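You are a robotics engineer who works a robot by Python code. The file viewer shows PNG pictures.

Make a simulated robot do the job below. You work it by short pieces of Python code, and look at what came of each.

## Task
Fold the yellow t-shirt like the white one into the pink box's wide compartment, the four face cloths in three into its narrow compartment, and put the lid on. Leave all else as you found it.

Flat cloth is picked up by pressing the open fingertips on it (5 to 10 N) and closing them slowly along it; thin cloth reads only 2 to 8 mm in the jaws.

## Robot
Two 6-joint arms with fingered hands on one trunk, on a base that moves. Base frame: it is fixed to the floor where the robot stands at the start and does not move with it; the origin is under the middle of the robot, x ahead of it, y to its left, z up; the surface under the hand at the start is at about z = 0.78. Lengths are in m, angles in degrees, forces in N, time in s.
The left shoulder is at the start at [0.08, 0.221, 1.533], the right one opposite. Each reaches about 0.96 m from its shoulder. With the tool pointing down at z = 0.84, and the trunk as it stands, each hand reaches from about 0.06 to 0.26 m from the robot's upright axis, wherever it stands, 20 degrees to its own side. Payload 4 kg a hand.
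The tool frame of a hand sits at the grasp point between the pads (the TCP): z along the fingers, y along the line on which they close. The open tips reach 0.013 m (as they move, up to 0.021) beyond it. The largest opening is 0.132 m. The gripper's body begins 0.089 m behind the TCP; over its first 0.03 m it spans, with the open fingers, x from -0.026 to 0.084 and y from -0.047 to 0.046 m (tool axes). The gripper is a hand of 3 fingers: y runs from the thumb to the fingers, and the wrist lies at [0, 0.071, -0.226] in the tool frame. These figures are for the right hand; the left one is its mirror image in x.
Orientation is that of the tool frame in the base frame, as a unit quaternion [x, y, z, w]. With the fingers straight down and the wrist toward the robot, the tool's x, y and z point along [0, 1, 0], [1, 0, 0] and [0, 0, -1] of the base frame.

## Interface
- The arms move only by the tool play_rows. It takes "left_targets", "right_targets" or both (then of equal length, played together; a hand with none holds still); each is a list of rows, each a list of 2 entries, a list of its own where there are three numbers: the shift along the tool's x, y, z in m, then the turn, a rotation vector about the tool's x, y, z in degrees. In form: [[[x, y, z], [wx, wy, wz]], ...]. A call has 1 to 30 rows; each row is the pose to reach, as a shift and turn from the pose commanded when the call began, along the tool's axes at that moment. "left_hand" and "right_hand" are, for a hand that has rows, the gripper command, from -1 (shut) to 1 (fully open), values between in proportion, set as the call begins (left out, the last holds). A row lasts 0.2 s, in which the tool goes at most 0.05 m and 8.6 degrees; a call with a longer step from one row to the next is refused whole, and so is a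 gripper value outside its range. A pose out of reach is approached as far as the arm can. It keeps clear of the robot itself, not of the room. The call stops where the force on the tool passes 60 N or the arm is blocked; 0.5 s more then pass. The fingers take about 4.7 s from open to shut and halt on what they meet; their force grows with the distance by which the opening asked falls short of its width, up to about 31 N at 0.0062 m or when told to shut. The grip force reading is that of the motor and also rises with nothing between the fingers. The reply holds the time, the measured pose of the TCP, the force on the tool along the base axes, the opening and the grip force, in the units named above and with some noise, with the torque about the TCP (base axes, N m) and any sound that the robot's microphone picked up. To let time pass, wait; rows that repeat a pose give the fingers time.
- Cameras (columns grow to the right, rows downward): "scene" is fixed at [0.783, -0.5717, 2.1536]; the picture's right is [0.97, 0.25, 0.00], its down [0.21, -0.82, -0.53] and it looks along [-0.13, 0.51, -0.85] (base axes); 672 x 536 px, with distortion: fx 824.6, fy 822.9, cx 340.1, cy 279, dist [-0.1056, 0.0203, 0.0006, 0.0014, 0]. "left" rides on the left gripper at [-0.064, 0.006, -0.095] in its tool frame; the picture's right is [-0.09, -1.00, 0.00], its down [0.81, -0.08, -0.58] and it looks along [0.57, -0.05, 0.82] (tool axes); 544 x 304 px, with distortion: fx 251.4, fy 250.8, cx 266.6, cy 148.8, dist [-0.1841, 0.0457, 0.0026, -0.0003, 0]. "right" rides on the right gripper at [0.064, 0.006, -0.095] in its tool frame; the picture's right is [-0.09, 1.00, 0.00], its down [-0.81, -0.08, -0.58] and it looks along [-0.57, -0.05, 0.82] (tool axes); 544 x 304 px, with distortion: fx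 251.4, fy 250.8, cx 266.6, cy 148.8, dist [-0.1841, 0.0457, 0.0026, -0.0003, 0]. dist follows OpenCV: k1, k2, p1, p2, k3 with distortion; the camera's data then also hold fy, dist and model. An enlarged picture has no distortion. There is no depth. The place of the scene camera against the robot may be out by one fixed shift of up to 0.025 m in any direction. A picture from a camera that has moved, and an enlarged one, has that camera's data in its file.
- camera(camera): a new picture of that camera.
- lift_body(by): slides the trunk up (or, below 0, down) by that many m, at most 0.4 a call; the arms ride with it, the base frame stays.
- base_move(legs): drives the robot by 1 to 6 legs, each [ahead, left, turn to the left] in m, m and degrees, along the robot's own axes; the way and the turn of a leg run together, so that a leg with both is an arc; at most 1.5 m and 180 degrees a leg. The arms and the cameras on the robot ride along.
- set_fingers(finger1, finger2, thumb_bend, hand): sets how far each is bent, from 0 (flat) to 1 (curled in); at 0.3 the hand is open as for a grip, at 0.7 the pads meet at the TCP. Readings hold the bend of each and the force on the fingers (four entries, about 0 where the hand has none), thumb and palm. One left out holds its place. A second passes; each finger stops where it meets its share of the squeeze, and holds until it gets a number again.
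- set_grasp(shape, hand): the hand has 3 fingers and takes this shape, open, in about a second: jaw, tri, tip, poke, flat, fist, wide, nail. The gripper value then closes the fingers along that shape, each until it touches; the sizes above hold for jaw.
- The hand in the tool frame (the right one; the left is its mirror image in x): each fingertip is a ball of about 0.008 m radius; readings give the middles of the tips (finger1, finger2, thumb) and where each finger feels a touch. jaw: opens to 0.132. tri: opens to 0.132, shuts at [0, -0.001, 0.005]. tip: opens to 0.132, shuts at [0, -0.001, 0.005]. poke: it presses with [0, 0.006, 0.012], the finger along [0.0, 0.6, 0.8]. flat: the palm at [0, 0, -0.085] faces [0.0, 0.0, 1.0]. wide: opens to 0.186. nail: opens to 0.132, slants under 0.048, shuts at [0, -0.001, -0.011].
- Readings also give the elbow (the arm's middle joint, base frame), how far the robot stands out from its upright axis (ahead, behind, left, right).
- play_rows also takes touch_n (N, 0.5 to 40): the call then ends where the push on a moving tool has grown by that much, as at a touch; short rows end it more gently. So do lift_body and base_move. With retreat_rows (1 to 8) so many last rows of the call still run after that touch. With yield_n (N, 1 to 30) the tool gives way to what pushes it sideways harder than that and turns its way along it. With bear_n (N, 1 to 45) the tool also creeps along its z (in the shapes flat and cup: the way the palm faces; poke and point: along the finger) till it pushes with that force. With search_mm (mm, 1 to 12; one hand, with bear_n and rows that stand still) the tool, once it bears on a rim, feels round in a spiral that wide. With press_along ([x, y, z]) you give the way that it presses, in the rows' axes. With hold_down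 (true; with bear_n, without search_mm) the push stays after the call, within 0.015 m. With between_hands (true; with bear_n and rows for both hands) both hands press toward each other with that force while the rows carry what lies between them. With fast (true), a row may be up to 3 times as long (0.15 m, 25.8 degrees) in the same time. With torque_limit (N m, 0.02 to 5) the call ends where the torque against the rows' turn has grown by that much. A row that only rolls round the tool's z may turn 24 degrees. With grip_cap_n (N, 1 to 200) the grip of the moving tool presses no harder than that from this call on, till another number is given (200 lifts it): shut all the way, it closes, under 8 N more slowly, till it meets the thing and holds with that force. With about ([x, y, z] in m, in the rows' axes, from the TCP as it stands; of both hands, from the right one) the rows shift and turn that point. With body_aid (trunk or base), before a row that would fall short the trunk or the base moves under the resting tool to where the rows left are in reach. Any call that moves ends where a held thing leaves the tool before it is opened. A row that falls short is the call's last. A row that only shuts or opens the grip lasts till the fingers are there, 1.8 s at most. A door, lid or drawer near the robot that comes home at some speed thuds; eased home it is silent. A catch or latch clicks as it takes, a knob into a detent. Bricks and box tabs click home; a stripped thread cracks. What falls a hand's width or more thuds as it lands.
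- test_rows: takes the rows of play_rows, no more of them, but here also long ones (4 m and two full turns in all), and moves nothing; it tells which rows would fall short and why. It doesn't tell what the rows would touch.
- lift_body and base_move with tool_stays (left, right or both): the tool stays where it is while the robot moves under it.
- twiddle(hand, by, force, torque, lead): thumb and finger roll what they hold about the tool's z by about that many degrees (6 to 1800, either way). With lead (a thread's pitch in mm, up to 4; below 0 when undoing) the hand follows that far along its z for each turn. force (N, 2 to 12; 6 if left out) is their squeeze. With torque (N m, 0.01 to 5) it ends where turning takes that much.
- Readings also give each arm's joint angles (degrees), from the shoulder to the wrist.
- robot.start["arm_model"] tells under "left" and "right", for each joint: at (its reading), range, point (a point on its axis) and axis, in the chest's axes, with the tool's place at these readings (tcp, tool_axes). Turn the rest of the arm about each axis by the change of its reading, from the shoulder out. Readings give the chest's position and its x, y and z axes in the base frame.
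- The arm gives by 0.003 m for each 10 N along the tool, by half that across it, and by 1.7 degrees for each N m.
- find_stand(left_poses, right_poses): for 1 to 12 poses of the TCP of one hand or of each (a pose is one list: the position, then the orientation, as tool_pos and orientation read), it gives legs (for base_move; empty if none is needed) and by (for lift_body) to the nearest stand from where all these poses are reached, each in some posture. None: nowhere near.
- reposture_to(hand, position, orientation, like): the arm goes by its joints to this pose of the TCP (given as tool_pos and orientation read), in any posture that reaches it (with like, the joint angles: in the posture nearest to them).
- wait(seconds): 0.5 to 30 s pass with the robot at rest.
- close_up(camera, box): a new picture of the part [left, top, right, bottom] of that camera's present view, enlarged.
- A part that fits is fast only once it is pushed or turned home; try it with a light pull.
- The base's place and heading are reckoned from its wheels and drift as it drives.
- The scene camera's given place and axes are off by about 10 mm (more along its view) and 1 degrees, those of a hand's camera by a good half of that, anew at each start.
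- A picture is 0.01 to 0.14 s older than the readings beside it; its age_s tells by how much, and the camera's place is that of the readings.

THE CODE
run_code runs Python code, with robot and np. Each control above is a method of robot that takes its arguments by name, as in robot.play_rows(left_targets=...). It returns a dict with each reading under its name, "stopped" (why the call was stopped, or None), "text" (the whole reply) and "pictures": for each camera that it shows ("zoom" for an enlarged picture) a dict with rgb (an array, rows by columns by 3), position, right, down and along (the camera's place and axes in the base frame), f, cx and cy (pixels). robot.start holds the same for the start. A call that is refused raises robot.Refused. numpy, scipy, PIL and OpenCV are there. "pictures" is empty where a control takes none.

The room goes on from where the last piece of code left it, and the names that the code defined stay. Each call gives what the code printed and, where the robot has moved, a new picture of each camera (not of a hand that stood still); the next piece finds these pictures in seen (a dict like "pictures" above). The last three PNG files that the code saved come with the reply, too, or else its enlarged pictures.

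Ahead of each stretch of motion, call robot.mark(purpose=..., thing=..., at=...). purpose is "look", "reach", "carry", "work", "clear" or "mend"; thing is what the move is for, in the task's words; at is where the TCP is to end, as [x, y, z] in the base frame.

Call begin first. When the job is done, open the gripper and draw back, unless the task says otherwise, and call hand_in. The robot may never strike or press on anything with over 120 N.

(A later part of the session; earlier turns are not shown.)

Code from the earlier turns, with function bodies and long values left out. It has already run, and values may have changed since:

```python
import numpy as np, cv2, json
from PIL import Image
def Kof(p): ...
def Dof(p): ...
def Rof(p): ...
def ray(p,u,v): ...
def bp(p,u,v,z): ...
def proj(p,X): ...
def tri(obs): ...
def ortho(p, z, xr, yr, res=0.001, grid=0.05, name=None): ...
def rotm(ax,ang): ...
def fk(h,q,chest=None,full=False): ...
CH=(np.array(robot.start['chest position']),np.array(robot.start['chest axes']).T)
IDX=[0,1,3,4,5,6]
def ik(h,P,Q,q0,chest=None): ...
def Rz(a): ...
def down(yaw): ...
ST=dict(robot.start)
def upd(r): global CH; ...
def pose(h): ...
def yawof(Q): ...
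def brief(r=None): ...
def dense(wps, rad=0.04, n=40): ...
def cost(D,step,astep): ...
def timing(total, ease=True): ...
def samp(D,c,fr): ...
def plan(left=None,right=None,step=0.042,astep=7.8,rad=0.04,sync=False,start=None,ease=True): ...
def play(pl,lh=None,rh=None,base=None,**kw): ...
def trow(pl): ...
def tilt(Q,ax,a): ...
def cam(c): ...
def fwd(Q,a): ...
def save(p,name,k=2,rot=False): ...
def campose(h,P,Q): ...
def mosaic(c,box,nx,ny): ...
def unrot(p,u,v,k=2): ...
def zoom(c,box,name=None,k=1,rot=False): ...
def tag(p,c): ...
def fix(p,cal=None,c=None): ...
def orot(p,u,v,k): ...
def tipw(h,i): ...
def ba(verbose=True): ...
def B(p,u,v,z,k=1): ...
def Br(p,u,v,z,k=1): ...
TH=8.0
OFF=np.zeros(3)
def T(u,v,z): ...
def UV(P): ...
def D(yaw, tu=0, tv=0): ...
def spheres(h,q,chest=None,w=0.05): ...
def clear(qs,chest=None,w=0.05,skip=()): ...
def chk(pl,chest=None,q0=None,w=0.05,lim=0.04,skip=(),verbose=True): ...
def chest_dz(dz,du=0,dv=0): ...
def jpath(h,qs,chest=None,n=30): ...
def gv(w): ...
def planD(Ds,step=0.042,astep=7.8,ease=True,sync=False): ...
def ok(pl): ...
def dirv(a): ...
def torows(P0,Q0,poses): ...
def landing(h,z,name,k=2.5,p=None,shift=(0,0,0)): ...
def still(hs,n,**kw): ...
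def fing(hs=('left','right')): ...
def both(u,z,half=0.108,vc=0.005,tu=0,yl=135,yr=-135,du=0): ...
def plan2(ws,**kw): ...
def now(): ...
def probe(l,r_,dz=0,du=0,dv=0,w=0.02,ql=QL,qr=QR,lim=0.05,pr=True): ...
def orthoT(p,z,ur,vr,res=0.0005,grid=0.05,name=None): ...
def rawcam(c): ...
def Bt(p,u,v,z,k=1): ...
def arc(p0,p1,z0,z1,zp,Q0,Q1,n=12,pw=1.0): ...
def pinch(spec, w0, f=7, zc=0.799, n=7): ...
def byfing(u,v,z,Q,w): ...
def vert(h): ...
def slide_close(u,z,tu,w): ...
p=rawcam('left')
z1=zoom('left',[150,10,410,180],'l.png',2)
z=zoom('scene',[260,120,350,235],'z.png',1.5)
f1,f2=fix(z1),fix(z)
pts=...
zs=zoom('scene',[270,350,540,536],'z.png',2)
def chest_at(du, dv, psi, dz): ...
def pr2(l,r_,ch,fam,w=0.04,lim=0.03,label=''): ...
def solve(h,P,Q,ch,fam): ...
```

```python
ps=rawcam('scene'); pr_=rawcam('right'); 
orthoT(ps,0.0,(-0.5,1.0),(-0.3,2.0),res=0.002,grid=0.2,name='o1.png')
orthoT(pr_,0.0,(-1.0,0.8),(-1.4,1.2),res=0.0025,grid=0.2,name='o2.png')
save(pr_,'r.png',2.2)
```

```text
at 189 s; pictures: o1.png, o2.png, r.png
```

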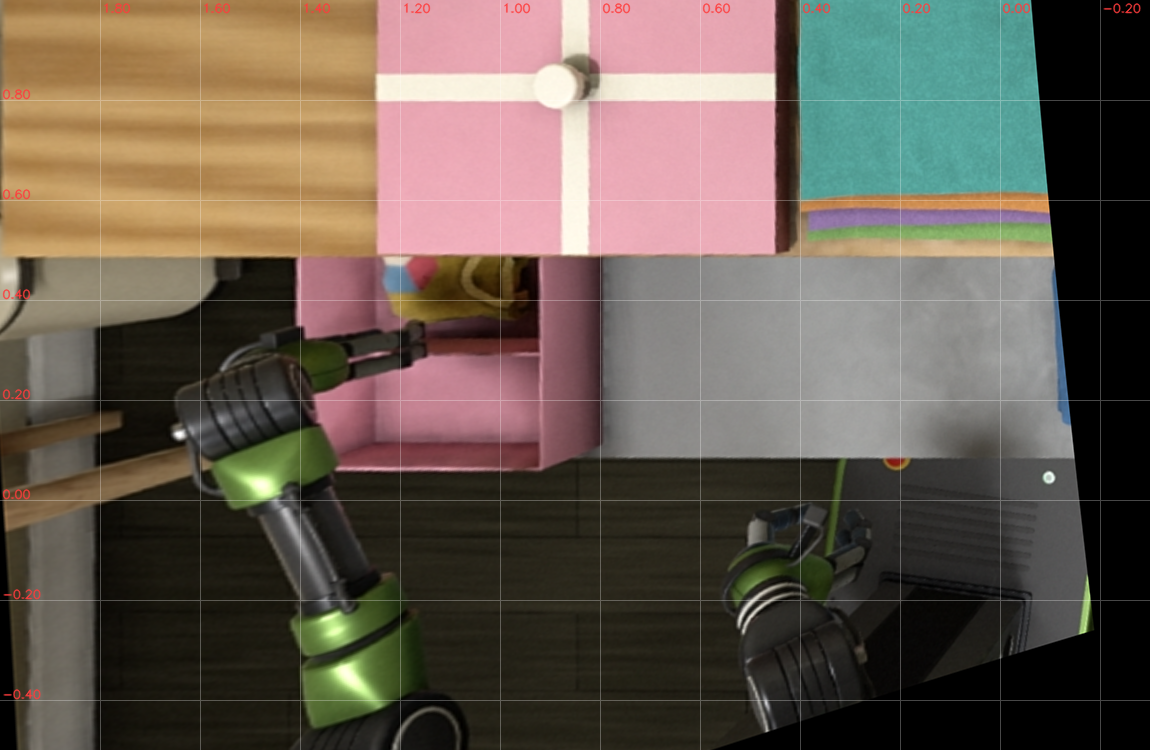

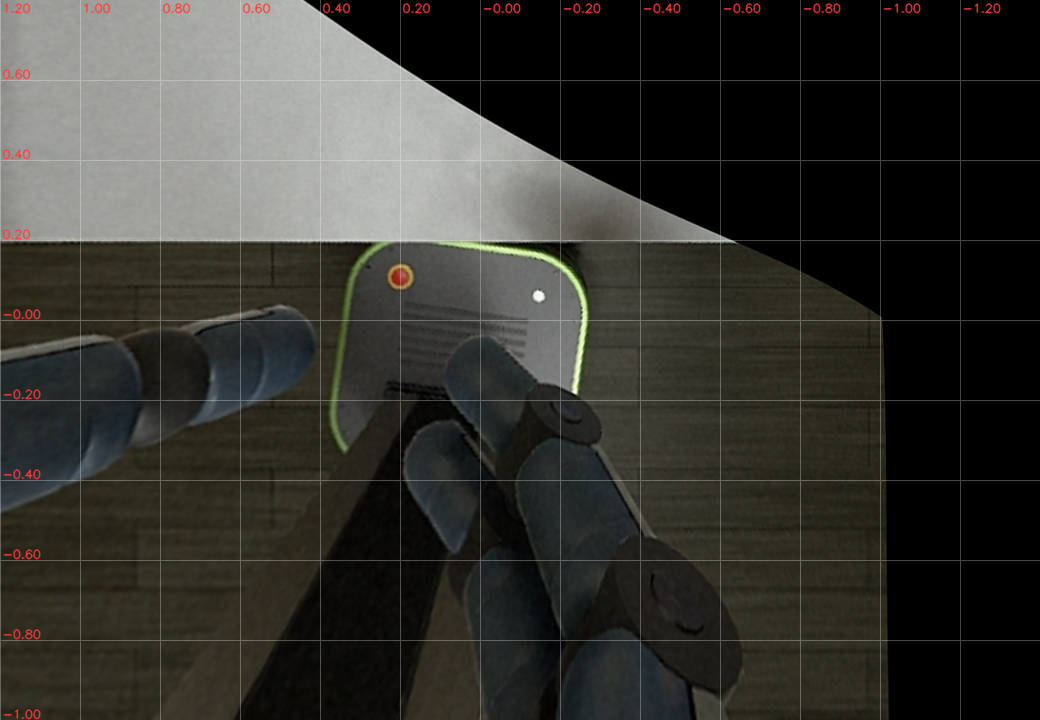

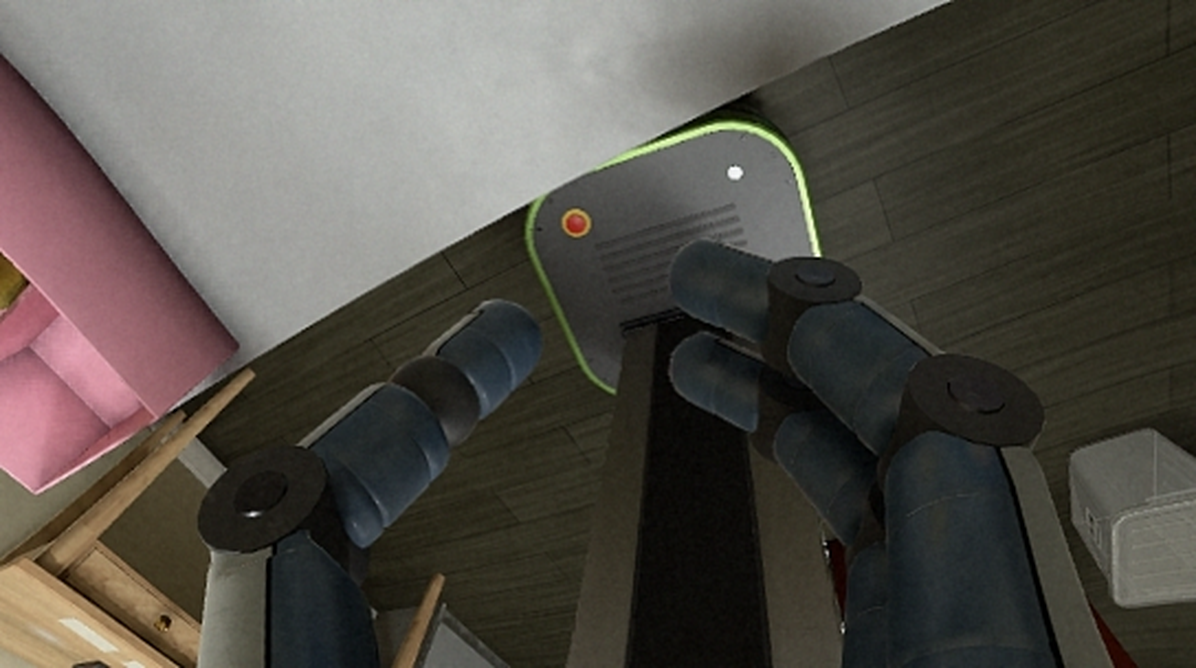

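```python
za=zoom('scene',[290,330,370,394],'za.png',1.5)
zb=zoom('scene',[180,95,300,255],'zb.png',1.5)
```

```text
at 189 s; pictures: za.png, zb.png
```

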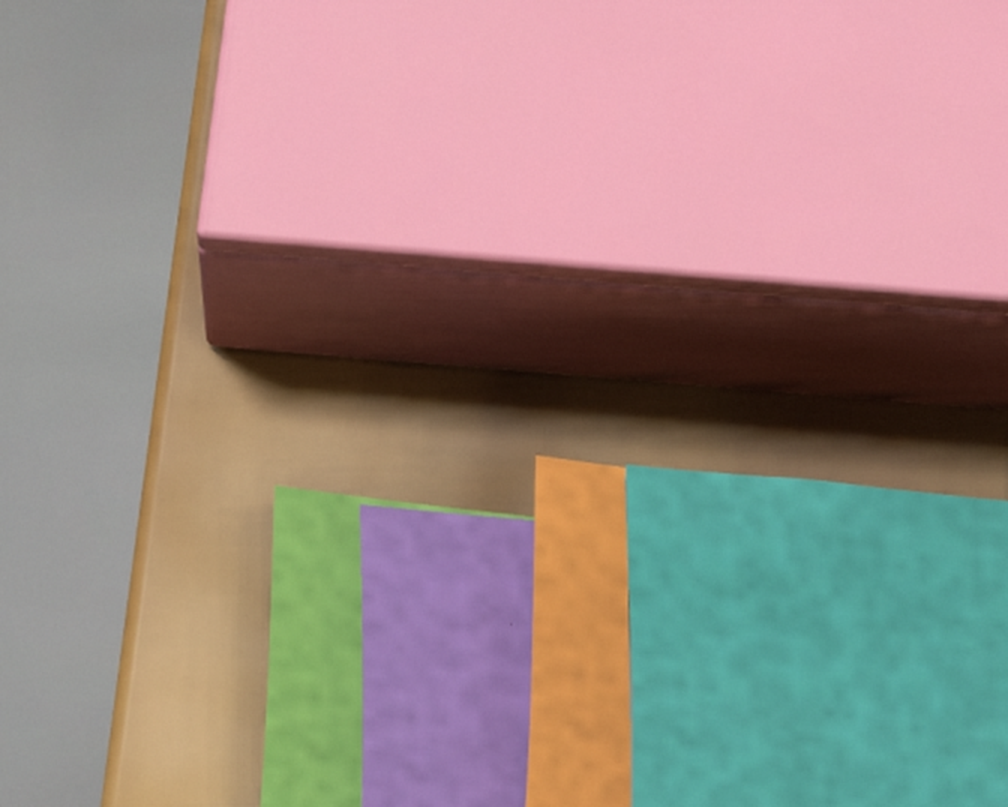

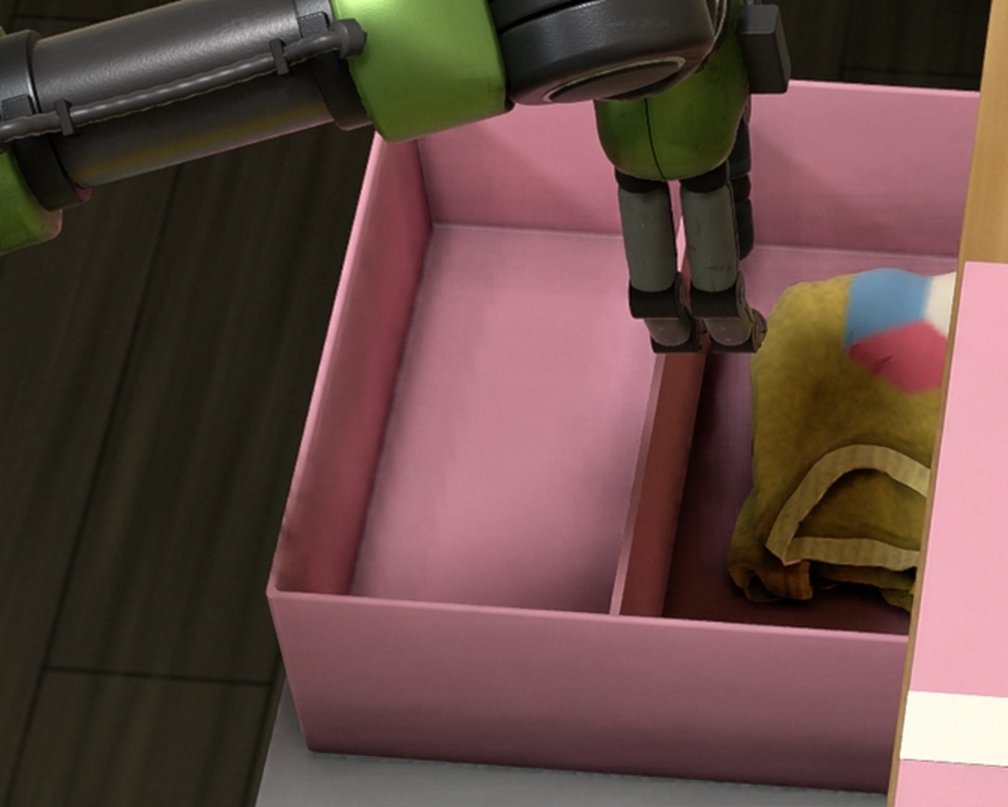

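```python
LM={'lidFR':Bt(za,198,236,1.171,1.5),'lidFRb':Bt(za,207,343,1.148,1.5),'boxNR':Bt(zb,267,592,0.88,1.5),'boxNRb':Bt(zb,307,748,0.78,1.5),'divR':Bt(zb,616,613,0.88,1.5),'floorNL':Bt(zb,432,224,0.783,1.5)}
for k,v in LM.items(): print(k,v.round(4))
for k,(a,b,zz) in {'green':(275,485,1.152),'purple':(359,505,1.158),'orange':(537,455,1.164),'teal':(626,465,1.170)}.items(): print(k,Bt(za,a,b,zz,1.5).round(4))
chS=chest_at(0,-0.28,0,0)
qL=np.array(ST['left_joint angles']); qR=np.array(ST['right_joint angles'])
sL=fk('left',qL,chS); sR=fk('right',qR,chS); print(UV(sL[0]).round(3),UV(sR[0]).round(3))
gL=(T(0.675,-0.223,1.235),D(180)); gR=(T(0.675,-0.363,1.235),D(180))
qLg,e1=solve('left',*gL,chS,'in'); qRg,e2=solve('right',*gR,chS,'in'); print(qLg.round(0),qRg.round(0),e1,e2)
qRm,e=solve('right',T(0.52,-0.40,1.26),D(165),chS,'in'); print(qRm.round(0),e)
qLm,e=solve('left',T(0.50,-0.15,1.25),D(-160),chS,'in'); print(qLm.round(0),e)
DL=dense([sL,(T(0.44,0.05,1.10),D(-115,5)),(T(0.52,-0.17,1.25),D(-165)),gL],0.08)
DR=jpath('right',[qR,qRm],chS,60)[:-1]+dense([fk('right',qRm,chS),gR])
pl=planD({'left':DL,'right':DR},step=0.045,astep=8.2)
q=chk(pl,chS,w=0.04)
print(np.array([UV(x[0]) for x in pl['right']]).round(2)[::2])
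```

```text
lidFR [ 0.6166 -0.1497  1.171 ]
lidFRb [ 0.6168 -0.151   1.148 ]
boxNR [0.3296 0.2778 0.88  ]
boxNRb [0.3309 0.2727 0.78  ]
divR [0.4678 0.2795 0.88  ]
floorNL [0.3352 0.5581 0.783 ]
green [ 0.6265 -0.1695  1.152 ]
purple [ 0.6364 -0.174   1.158 ]
orange [ 0.6554 -0.1692  1.164 ]
teal [ 0.6654 -0.1725  1.17  ]
[0.439 0.171 0.955] [ 0.334 -0.364  1.025]
[ -17.   39.    0.   91.  -11.  -92. -167.] [ -15.   38.    0.   93.   -9.  -92. -169.] 2.15501122176604e-08 3.696326045885602e-10
[ -18.   24.    0.  126.  -22. -113. -163.] 1.174983876003315e-12
[ -18.   21.    0.  129.  -26. -114. -160.] 6.444067672433318e-11
left rows 41 err 0.0000@29 dq 4 end [ -17.   39.   91.  -11.  -92. -167.] min [ -18.   -4.   91.  -36. -110. -167.] max [  24.   39.  131.  -11.  -83. -107.]
right rows 41 err 0.0000@40 dq 9 end [ -15.   38.   93.   -9.  -92. -169.] min [ -18.  -25.   93.  -21. -113. -169.] max [-12.  38. 132.  38. -78. 115.]
  close: {'arms': (0.03, 'wrist-wrist', 40)}
[[ 0.34 -0.37  1.03]
 [ 0.38 -0.38  1.04]
 [ 0.42 -0.38  1.05]
 [ 0.45 -0.38  1.07]
 [ 0.48 -0.38  1.1 ]
 [ 0.51 -0.37  1.12]
 [ 0.53 -0.36  1.15]
 [ 0.54 -0.34  1.17]
 [ 0.55 -0.33  1.19]
 [ 0.55 -0.31  1.2 ]
 [ 0.55 -0.3   1.21]
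 [ 0.55 -0.29  1.22]
 [ 0.55 -0.29  1.22]
 [ 0.54 -0.29  1.22]
 [ 0.53 -0.3   1.22]
 [ 0.53 -0.32  1.22]
 [ 0.52 -0.35  1.23]
 [ 0.52 -0.38  1.25]
 [ 0.54 -0.4   1.26]
 [ 0.63 -0.37  1.24]
 [ 0.68 -0.36  1.24]]
at 189 s; pictures: none, as the robot has not moved
```

```python
TH0=8.0
def basepose():
    x,y,h=ST['robot x, y, heading']; return np.array([x,y,0.0]),h
def leg_to(du,dv,psi=0):
    P,h=basepose(); G=T(du,dv,0); dh=TH+psi-h
    d=Rz(-(h+dh/2))@(G-P); 
    return [round(float(d[0]),4),round(float(d[1]),4),round(float(dh),2)]
lg=leg_to(0,-0.28); print(lg)
robot.mark(purpose='reach',thing='face cloth',at=list(T(0.675,-0.293,1.235)))
r=upd(robot.base_move(legs=[lg])); brief(r); print(r['robot x, y, heading'],UV(basepose()[0]).round(4),r['chest position'],r['chest axes'])
```

```text
[0.0192, -0.2807, 7.9]
t 192.1 stopped None
  left [0.4144, 0.2219, 0.9544] yaw -74.5 z [ 0.1   0.02 -0.99] F [-0.4, -0.4, -0.1] w 0.0282 gf 0.1 q [24.5, 0.0, 0.0, 99.8, -36.5, -83.0, -105.4]
  right [0.3813, -0.323, 1.0245] yaw -99.0 z [ 0.11  0.12 -0.99] F [0.7, 0.1, 0.0] w 0.0277 gf 0.0 q [-12.3, -25.5, 0.0, 131.7, 39.2, -77.6, 118.7]
[0.0372, -0.2803, 7.6] [-0.0022 -0.2827  0.    ] [0.0386, -0.2838, 1.5336] [[0.9912, 0.1324, -0.0014], [-0.1324, 0.9912, 0.0008], [0.0014, -0.0006, 1.0]]
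at 192 s; pictures: scene, right, left
```

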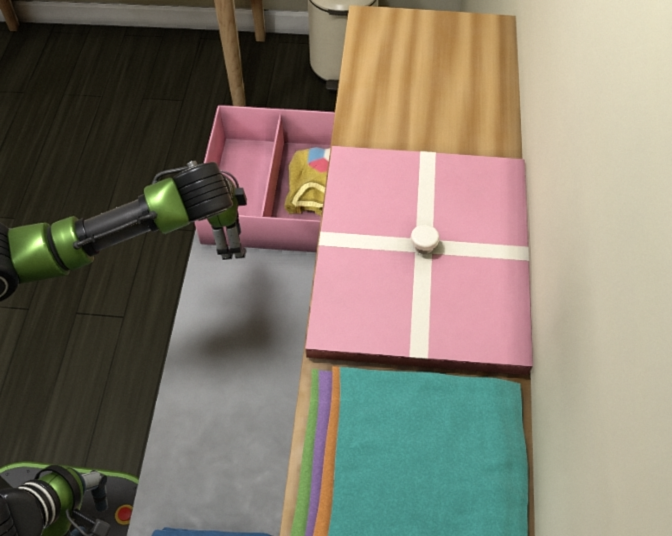

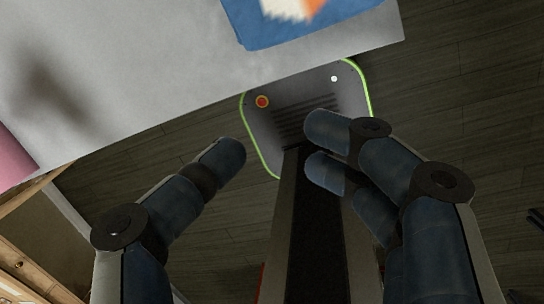

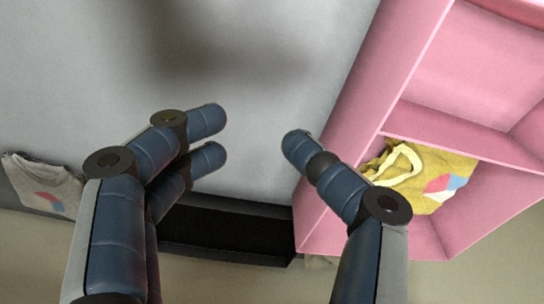

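```python
qL=np.array(ST['left_joint angles']); qR=np.array(ST['right_joint angles'])
gL=(T(0.683,-0.223,1.235),D(180)); gR=(T(0.683,-0.363,1.235),D(180))
qRm,e=solve('right',T(0.54,-0.40,1.25),D(165),CH,'in'); print(qRm.round(0),e)
DL=dense([pose('left'),(T(0.44,0.05,1.10),D(-115,5)),(T(0.54,-0.16,1.245),D(-165)),gL],0.08)
DR=jpath('right',[qR,qRm],CH,60)[:-1]+dense([fk('right',qRm,CH),gR])
d0=pose('right')[0]-DR[0][0]; print(d0.round(4))
pl=planD({'left':DL,'right':DR},step=0.05,astep=13)
q=chk(pl,w=0.04)
if ok(pl):
    r=play(pl,lh=gv(0.04),rh=gv(0.04),fast=True); brief(r); fing()
    pL=rawcam('left'); pR=rawcam('right'); save(pL,'l.png',2); save(pR,'r.png',2)
```

```text
[ -18.   26.    0.  121.  -22. -110. -162.] 8.445534848246814e-09
[ 0.002   0.0002 -0.0006]
left rows 27 err 0.0000@18 dq 5 end [ -16.   40.   90.  -10.  -91. -167.] min [ -16.   -4.   90.  -36. -107. -167.] max [  24.   40.  130.  -10.  -83. -107.]
right rows 27 err 0.0000@21 dq 14 end [ -15.   40.   90.  -10.  -91. -169.] min [ -18.  -24.   90.  -21. -110. -169.] max [-12.  40. 131.  38. -78. 113.]
  close: {'arms': (0.03, 'wrist-wrist', 26)}
t 198.8 stopped None
  left [0.707, -0.1246, 1.2357] yaw -171.8 z [-0. -0. -1.] F [-0.5, -0.2, -0.1] w 0.0399 gf 0.2 q [-16.1, 39.6, 0.0, 91.2, -10.6, -91.8, -167.4]
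  right [0.7252, -0.2639, 1.2356] yaw -171.9 z [-0. -0. -1.] F [0.7, -0.2, -0.4] w 0.041 gf 0.0 q [-15.6, 39.4, 0.0, 91.7, -9.7, -91.9, -168.7]
   left tips [[-0.012, 0.0278, 0.0053], [0.0127, 0.0275, 0.0051], [-0.0001, -0.0284, 0.0042]] ff [0.0, 0.1, 0.0, 0.0, 0.0, 0.0]
   right tips [[0.0122, 0.0276, 0.0048], [-0.012, 0.0286, 0.0044], [0.0004, -0.0291, 0.004]] ff [0.0, 0.0, 0.0, 0.1, 0.0, 0.1]
at 199 s; pictures: scene, right, left, l.png, r.png
```

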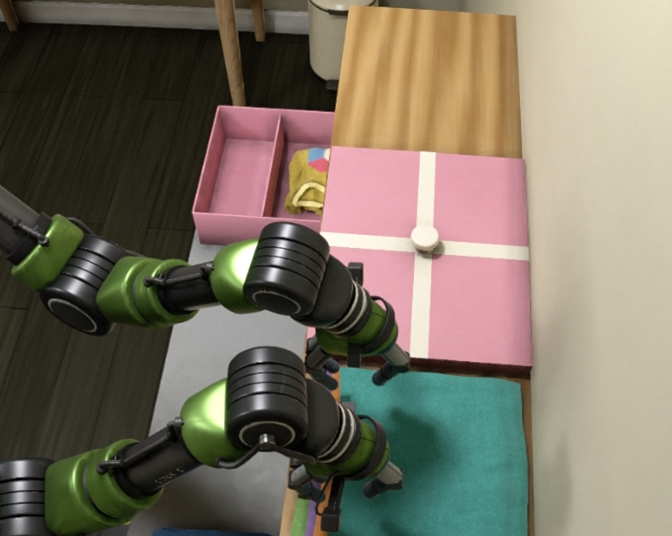

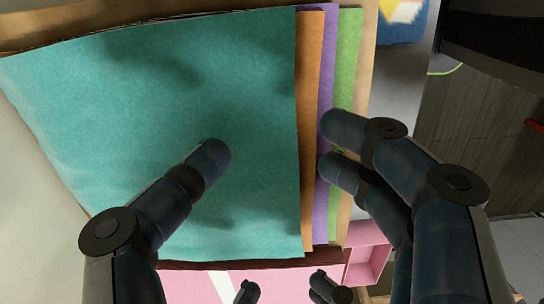

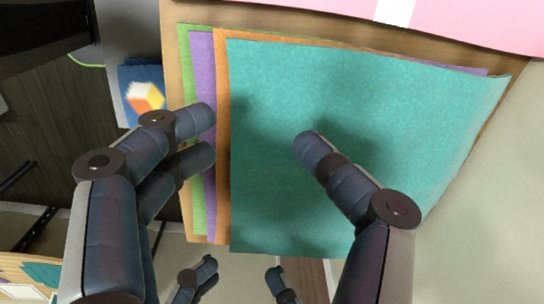

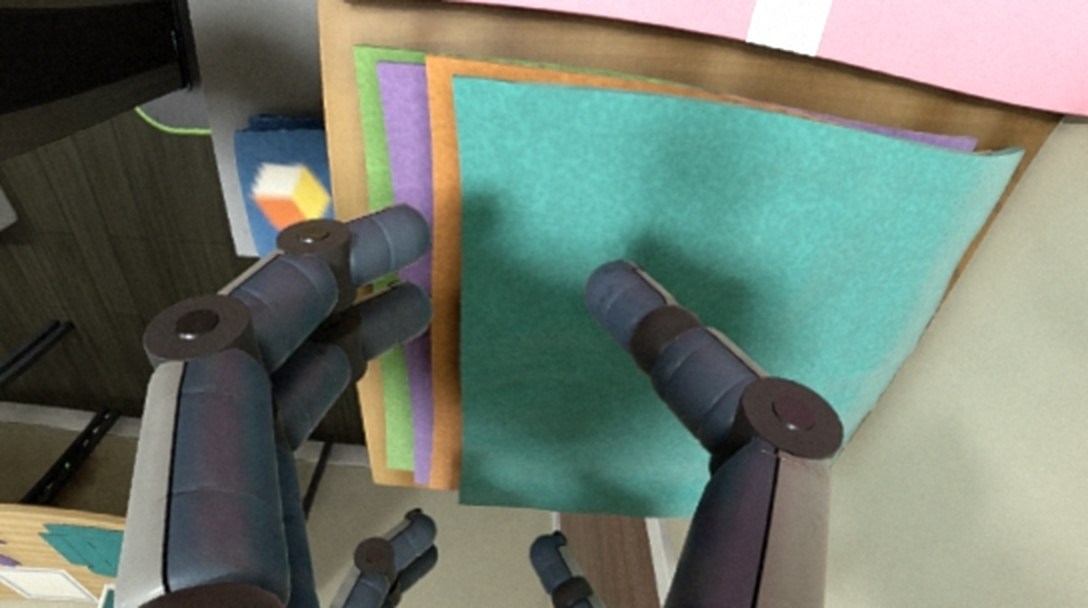

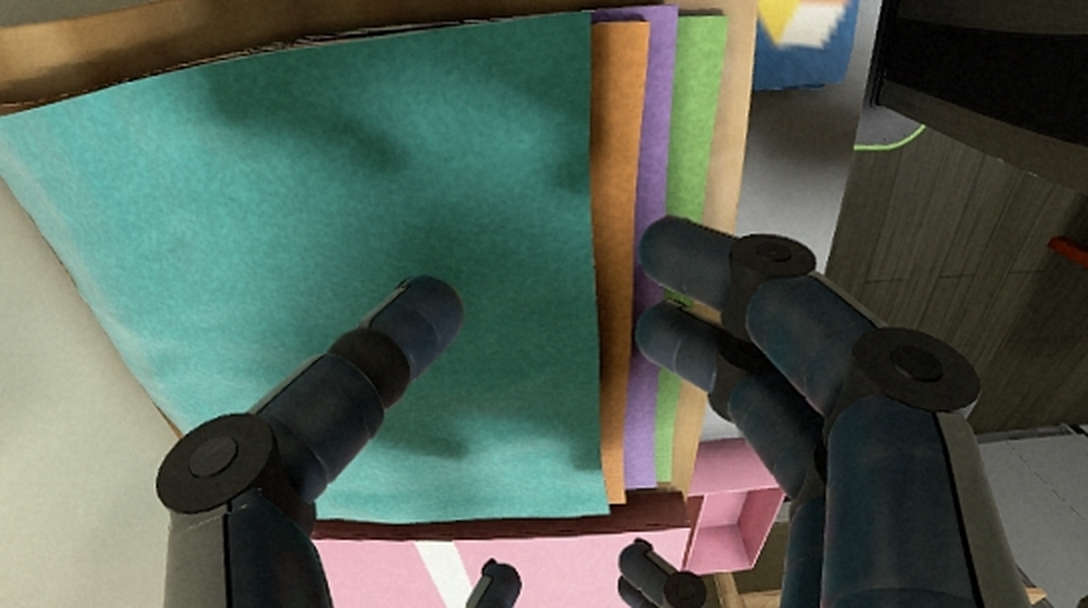

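```python
ZL1=zoom('left',[160,0,251,51]); ZL2=zoom('left',[170,215,261,266]); ZR1=zoom('right',[285,0,376,51]); ZR2=zoom('right',[280,220,371,271])
def mosaic(ps,name,k=1.3,cols=2):
    ims=[Image.fromarray(p['rgb']).resize((int(p['rgb'].shape[1]*k),int(p['rgb'].shape[0]*k)),Image.LANCZOS) for p in ps]
    w=max(i.width for i in ims); h=max(i.height for i in ims); rows=(len(ims)+cols-1)//cols
    M=Image.new('RGB',(w*cols,h*rows))
    for j,i in enumerate(ims): M.paste(i,((j%cols)*w,(j//cols)*h))
    M.save(name); print('cell',w,h); return w,h
mosaic([ZL1,ZL2,ZR1,ZR2],'m.png',1.25)
```

```text
cell 680 383
at 199 s; pictures: m.png
```

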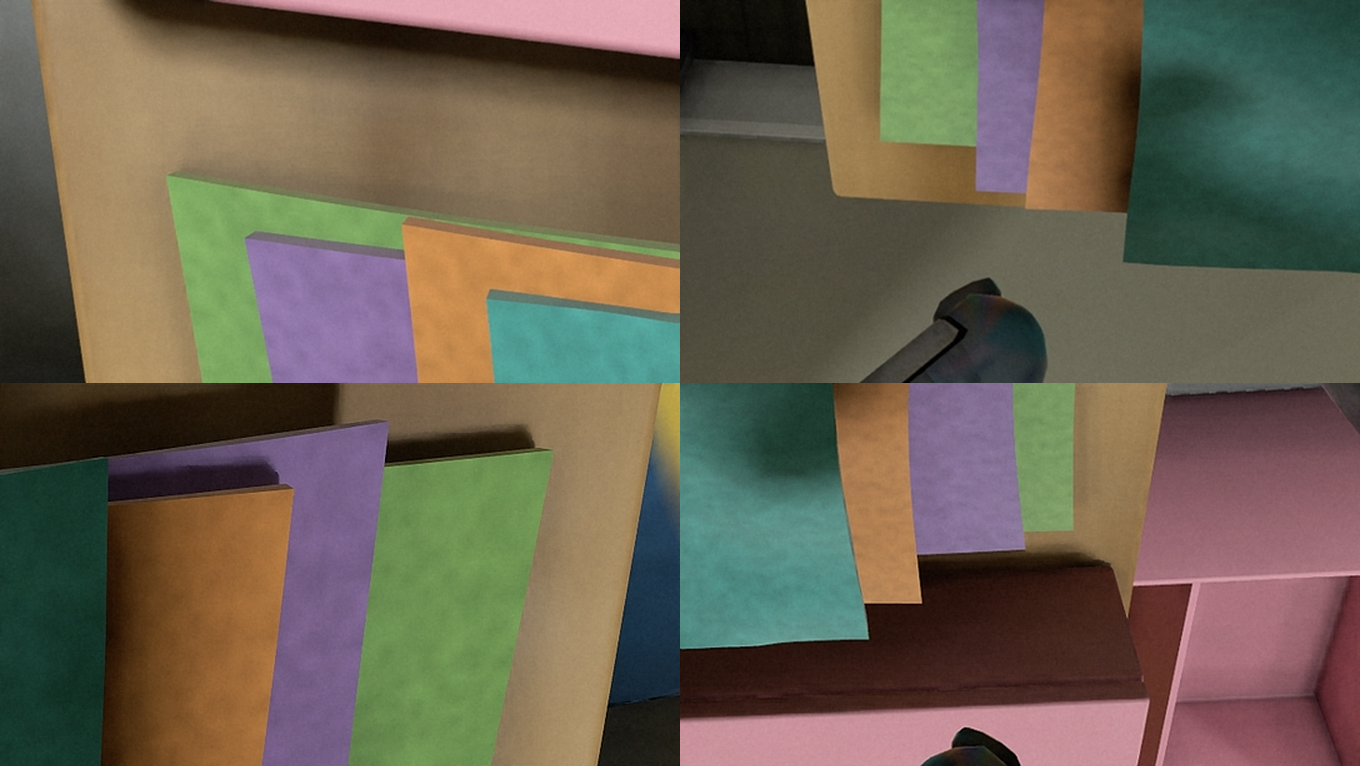

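```python
def ob(p,x,y,k=1.25,o=(0,0)): return (fix(p),(x-o[0]+.5)/k-.5,(y-o[1]+.5)/k-.5)
Lc={'green':((167,178),(1073,530)),'purple':((245,238),(1025,549)),'orange':((402,225),(921,603)),'teal':((486,298),(869,639))}
Rc={'green':((880,141),(552,451)),'purple':((976,191),(389,422)),'orange':((1026,208),(293,488)),'teal':((1123,262),(108,458))}
CL={};CR={}
for k in Lc:
    X,e=tri([ob(ZL1,*Lc[k][0]),ob(ZR2,*Lc[k][1],o=(680,383))]); CL[k]=UV(X)
    X2,e2=tri([ob(ZL2,*Rc[k][0],o=(680,0)),ob(ZR1,*Rc[k][1],o=(0,383))]); CR[k]=UV(X2)
    print(k,CL[k].round(4),round(e[0],4),CR[k].round(4),round(e2[0],4),'len %.4f'%np.linalg.norm(X-X2))
for k,(a,b) in {'green':(275,485),'purple':(359,505),'orange':(537,455),'teal':(626,465)}.items(): print(k,(Bt(za,a,b,CL[k][2],1.5)-CL[k]).round(4))
print('lid corner',Bt(ZR2,1150-680,698-383,1.171,1.25).round(4),'shelf corner',Bt(ZL2,835-680,194,1.148,1.25).round(4))
oL=orthoT(pL,1.17,(0.6,0.76),(-0.44,-0.15),res=0.00025,grid=0.02,name='o1.png'); oR=orthoT(pR,1.17,(0.6,0.76),(-0.44,-0.15),res=0.00025,grid=0.02,name='o2.png')
```

```text
green [ 0.6219 -0.1796  1.1579] 0.0011 [ 0.6195 -0.4152  1.1591] 0.0005 len 0.2356
purple [ 0.6315 -0.1837  1.1638] 0.0011 [ 0.6373 -0.4194  1.1653] 0.0007 len 0.2357
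orange [ 0.6496 -0.1796  1.1702] 0.0011 [ 0.647  -0.4153  1.1706] 0.0008 len 0.2357
teal [ 0.6594 -0.1839  1.1788] 0.0011 [ 0.6645 -0.4195  1.1772] 0.0009 len 0.2356
green [0.0052 0.0073 0.    ]
purple [0.0054 0.0069 0.    ]
orange [0.0062 0.0073 0.    ]
teal [0.0065 0.0071 0.    ]
lid corner [ 0.6081 -0.1485  1.171 ] shelf corner [ 0.6062 -0.4494  1.148 ]
at 199 s; pictures: o1.png, o2.png
```

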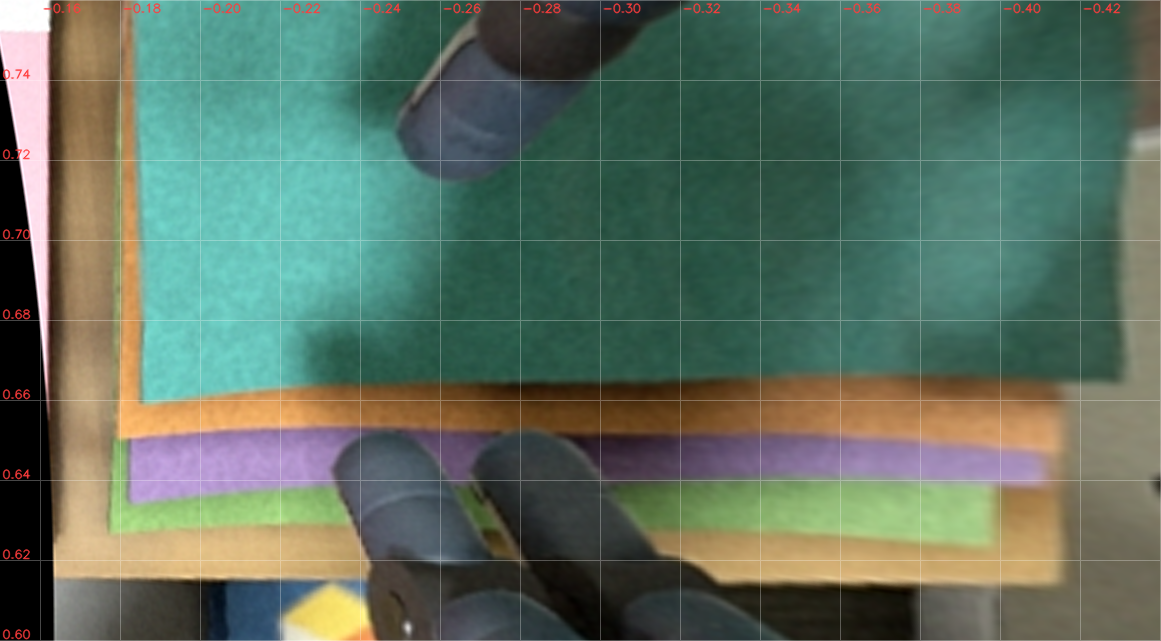

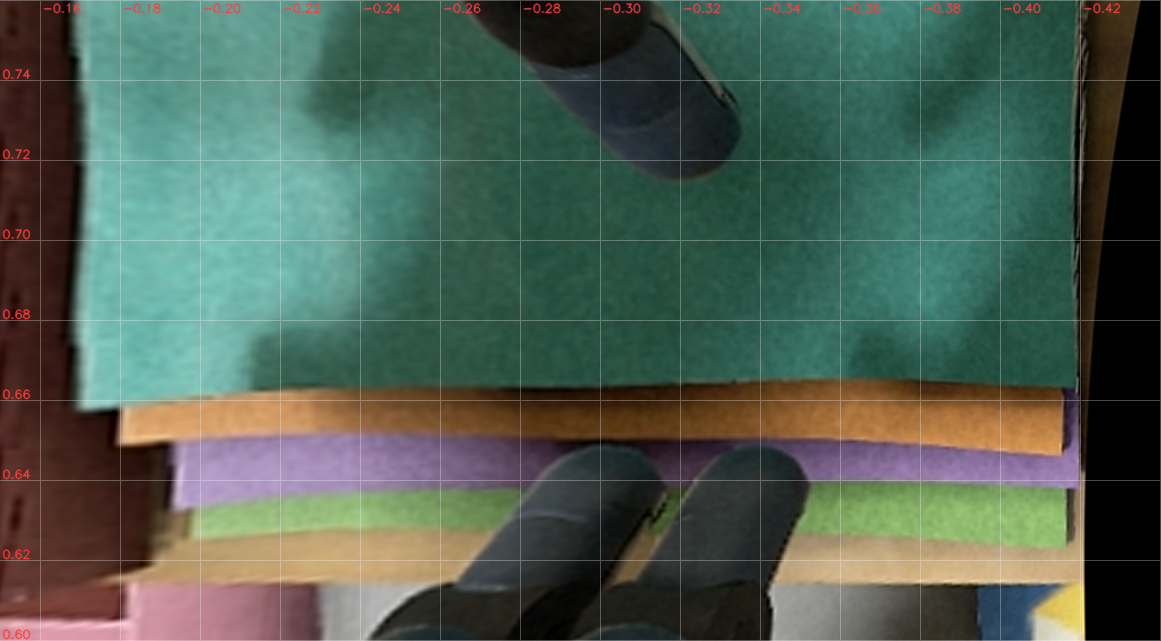

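```python
import cv2
def patch(p,u,v,z,half=0.012,res=0.0004):
    q=fix(p); g=np.arange(-half,half+1e-9,res); U,V=np.meshgrid(u+g,v+g,indexing='ij')
    X=np.stack([U,V,np.full_like(U,z)],-1).reshape(-1,3)@Rz(TH).T+OFF
    px=proj(q,X).reshape(U.shape+(2,)).astype(np.float32)
    im=cv2.GaussianBlur(p['rgb'].astype(np.float32).mean(2),(0,0),0.8)
    a=cv2.remap(im,px[...,0],px[...,1],cv2.INTER_LINEAR); a=np.log(a+1)
    a=cv2.GaussianBlur(a,(0,0),1.5)-cv2.GaussianBlur(a,(0,0),7); return (a-a.mean())/(a.std()+1e-9)
def zoom_at(c,X,half):
    p=rawcam(c) if not isinstance(c,dict) else c
    px=proj(fix(p),np.array([X]))[0]; H,W=p['rgb'].shape[:2]; hy=half*H/W
    x0=int(np.clip(px[0]-half,0,W-2*half)); y0=int(np.clip(px[1]-hy,0,H-2*hy))
    return zoom(p['cam'],[x0,y0,int(x0+2*half),int(y0+2*hy)])
def sweep(a,b,u,v,z0,half=0.012):
    best=(-1,)
    for z in np.arange(z0-0.008,z0+0.008,0.0003):
        A=patch(a,u,v,z,half)
        for du in np.arange(-0.003,0.0031,0.0005):
            c=(A*patch(b,u+du,v,z,half)).mean()
            if c>best[0]: best=(c,z,du)
    return np.round(best,4)
for (u,v) in ((0.69,-0.225),(0.69,-0.30),(0.685,-0.375)):
    X=T(u,v,1.176); a=zoom_at(pL,X,55); b=zoom_at(pR,X,55); print(u,v,sweep(a,b,u,v,1.176))
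def tipcheck(c,o,name):
    X=(tipw(o,0)+tipw(o,2))/2; zz=zoom_at(c,X,70); q=fix(zz); im=np.array(Image.fromarray(zz['rgb']).resize((1088,int(zz['rgb'].shape[0]*2)),Image.LANCZOS))
    for i in range(3):
        Xi=tipw(o,i); px=proj(q,np.array([Xi]))[0]; d=(Xi-q['position'])@q['along']
        cv2.circle(im,(int((px[0]+.5)*2),int((px[1]+.5)*2)),int(2*q['f']*0.008/d),(255,0,0),1,cv2.LINE_AA)
    Image.fromarray(im).save(name)
tipcheck('left','right','t1.png'); tipcheck('right','left','t2.png')
```

```text
0.69 -0.225 [ 0.8656  1.1752 -0.002 ]
0.69 -0.3 [ 0.4895  1.1749 -0.002 ]
0.685 -0.375 [ 0.9042  1.1767 -0.002 ]
at 199 s; pictures: t1.png, t2.png
```

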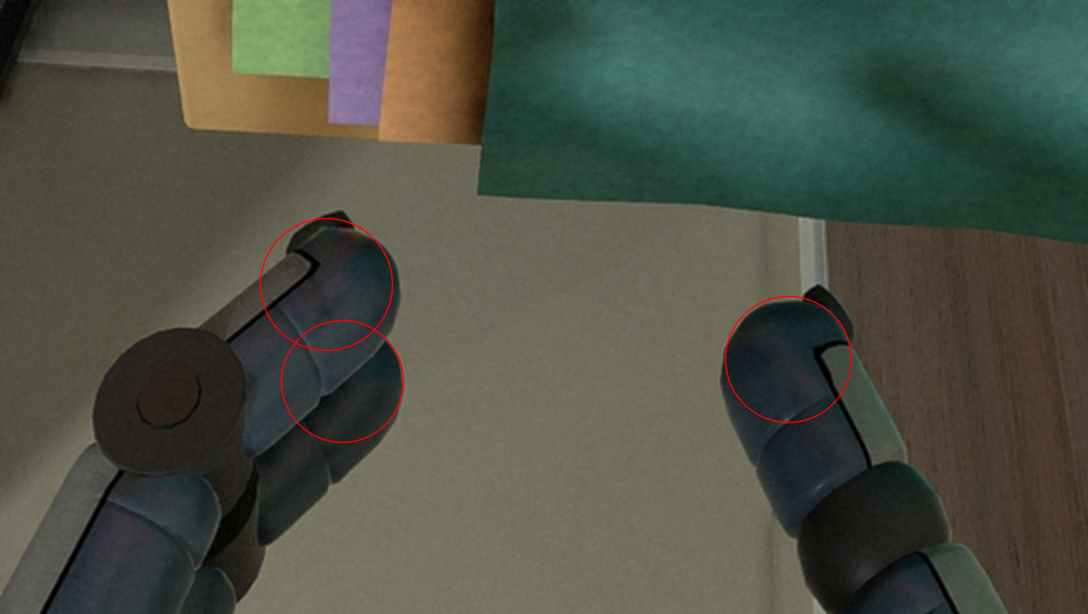

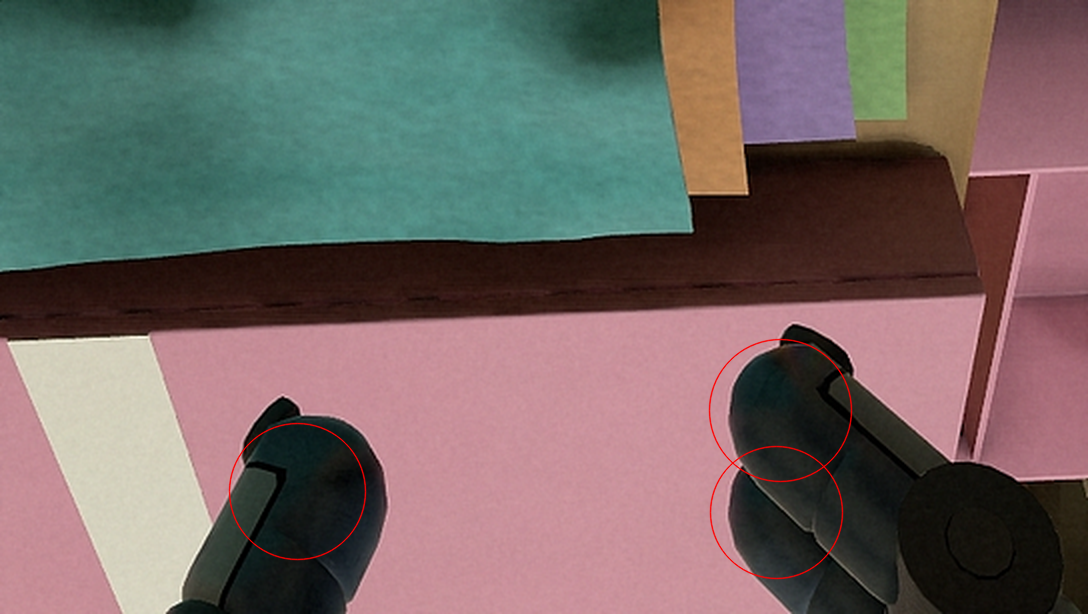

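```python
gL=(T(0.6805,-0.2317,1.187),D(181)); gR=(T(0.6825,-0.3717,1.1875),D(181))
pl=plan(left=[(gL[0]+[0,0,0.015],gL[1]),gL],right=[(gR[0]+[0,0,0.015],gR[1]),gR],step=0.012,rad=0.01)
q=chk(pl,w=0.04,skip=('stack',))
robot.mark(purpose='reach',thing='face cloth',at=list((gL[0]+gR[0])/2))
if ok(pl):
    r=play(pl); brief(r); fing(); print({k:r.get(k) for k in('left_touch','right_touch')})
    for h in('left','right'): print(h,[UV(tipw(h,i)).round(4).tolist() for i in range(3)])
    a=zoom('left',[150,60,370,200]); b=zoom('right',[170,60,390,200]); mosaic([a,b],'m.png',1.25)
```

```text
left rows 6 err 0.0000@5 dq 1 end [ -17.   36.   88.  -12.  -86. -165.] min [ -17.   36.   88.  -12.  -91. -167.] max [ -16.   39.   90.  -11.  -86. -165.]
right rows 6 err 0.0000@5 dq 1 end [ -14.   35.   89.   -8.  -86. -169.] min [ -15.   35.   89.   -9.  -91. -170.] max [ -14.   39.   91.   -8.  -86. -169.]
  close: {'arms': (0.03, 'wrist-wrist', 1), 'l:shelf': (0.024, 'tip', 5), 'r:shelf': (0.024, 'tip', 5)}
t 200.6 stopped None
  left [0.706, -0.1348, 1.1866] yaw -171.2 z [-0. -0. -1.] F [-0.3, 0.2, 0.2] w 0.0399 gf 0.1 q [-17.2, 35.8, 0.0, 88.8, -11.6, -86.1, -164.9]
  right [0.7276, -0.2731, 1.1872] yaw -171.1 z [ 0.  0. -1.] F [0.3, 0.1, -0.4] w 0.041 gf 0.0 q [-14.5, 35.1, 0.0, 90.1, -8.6, -85.7, -169.2]
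   left tips [[-0.012, 0.0278, 0.0053], [0.0127, 0.0275, 0.0051], [-0.0001, -0.0284, 0.0042]] ff [0.0, 0.0, 0.1, 0.1, 0.1, 0.0]
   right tips [[0.0122, 0.0276, 0.0048], [-0.012, 0.0286, 0.0044], [0.0004, -0.0291, 0.004]] ff [0.0, 0.0, 0.0, 0.0, 0.0, 0.0]
{'left_touch': None, 'right_touch': None}
left [[0.6524, -0.2201, 1.1814], [0.653, -0.2448, 1.1816], [0.7088, -0.2313, 1.1823]]
right [[0.6551, -0.3843, 1.1823], [0.6537, -0.3602, 1.1827], [0.7116, -0.3716, 1.1833]]
cell 680 383
at 201 s; pictures: scene, right, left, m.png
```

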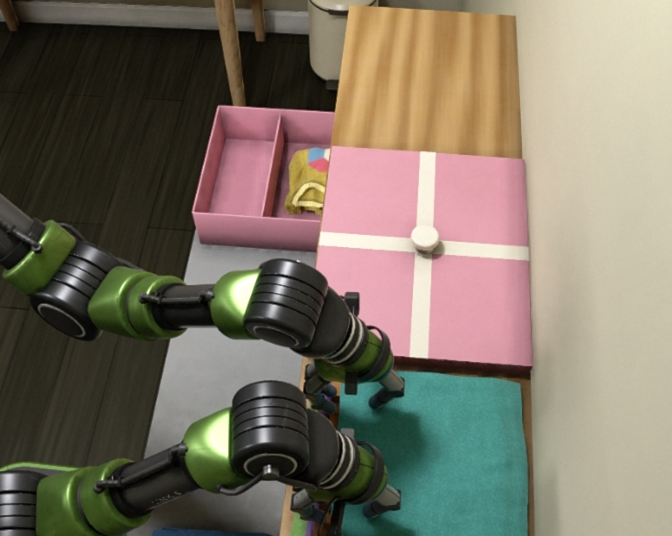

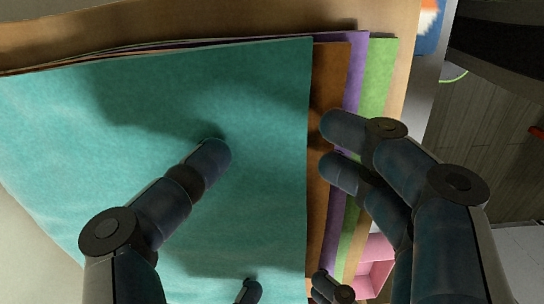

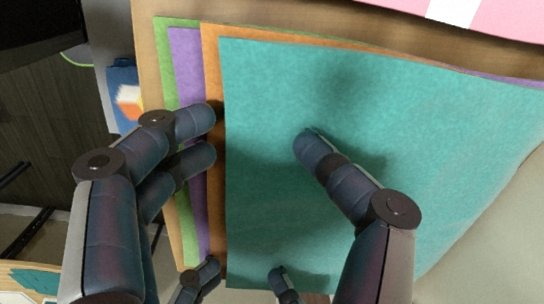

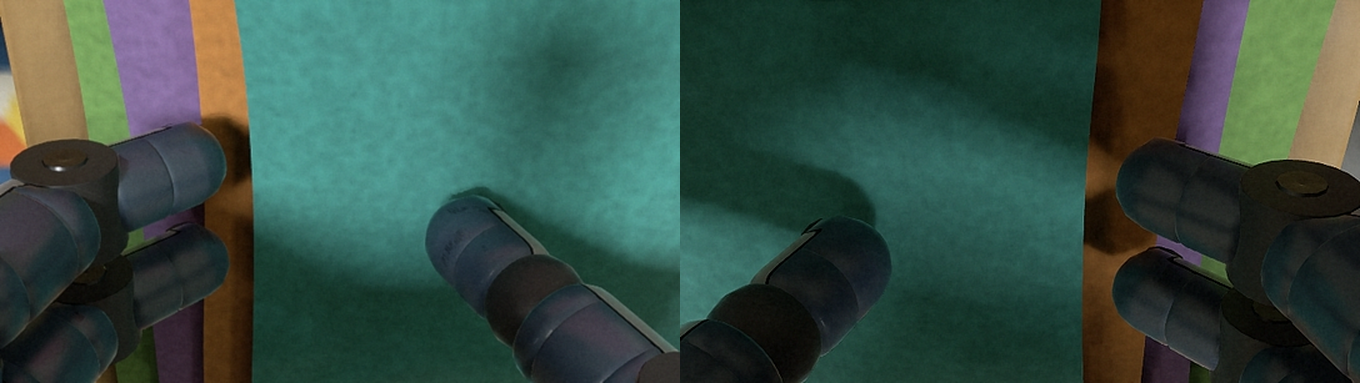

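```python
a=zoom('left',[170,234,295,304]); b=zoom('right',[230,234,355,304]); mosaic([a,b],'m.png',2,1)
pL=rawcam('left'); pR=rawcam('right')
for (u,v) in ((0.69,-0.205),(0.685,-0.30),(0.685,-0.345)):
    X=T(u,v,1.176); a_=zoom_at(pL,X,55); b_=zoom_at(pR,X,55); print(u,v,sweep(a_,b_,u,v,1.176))
```

```text
cell 1088 614
0.69 -0.205 [ 0.3722  1.1758 -0.0025]
0.685 -0.3 [ 0.3448  1.1749 -0.0025]
0.685 -0.345 [ 0.6028  1.1752 -0.002 ]
at 201 s; pictures: m.png
```

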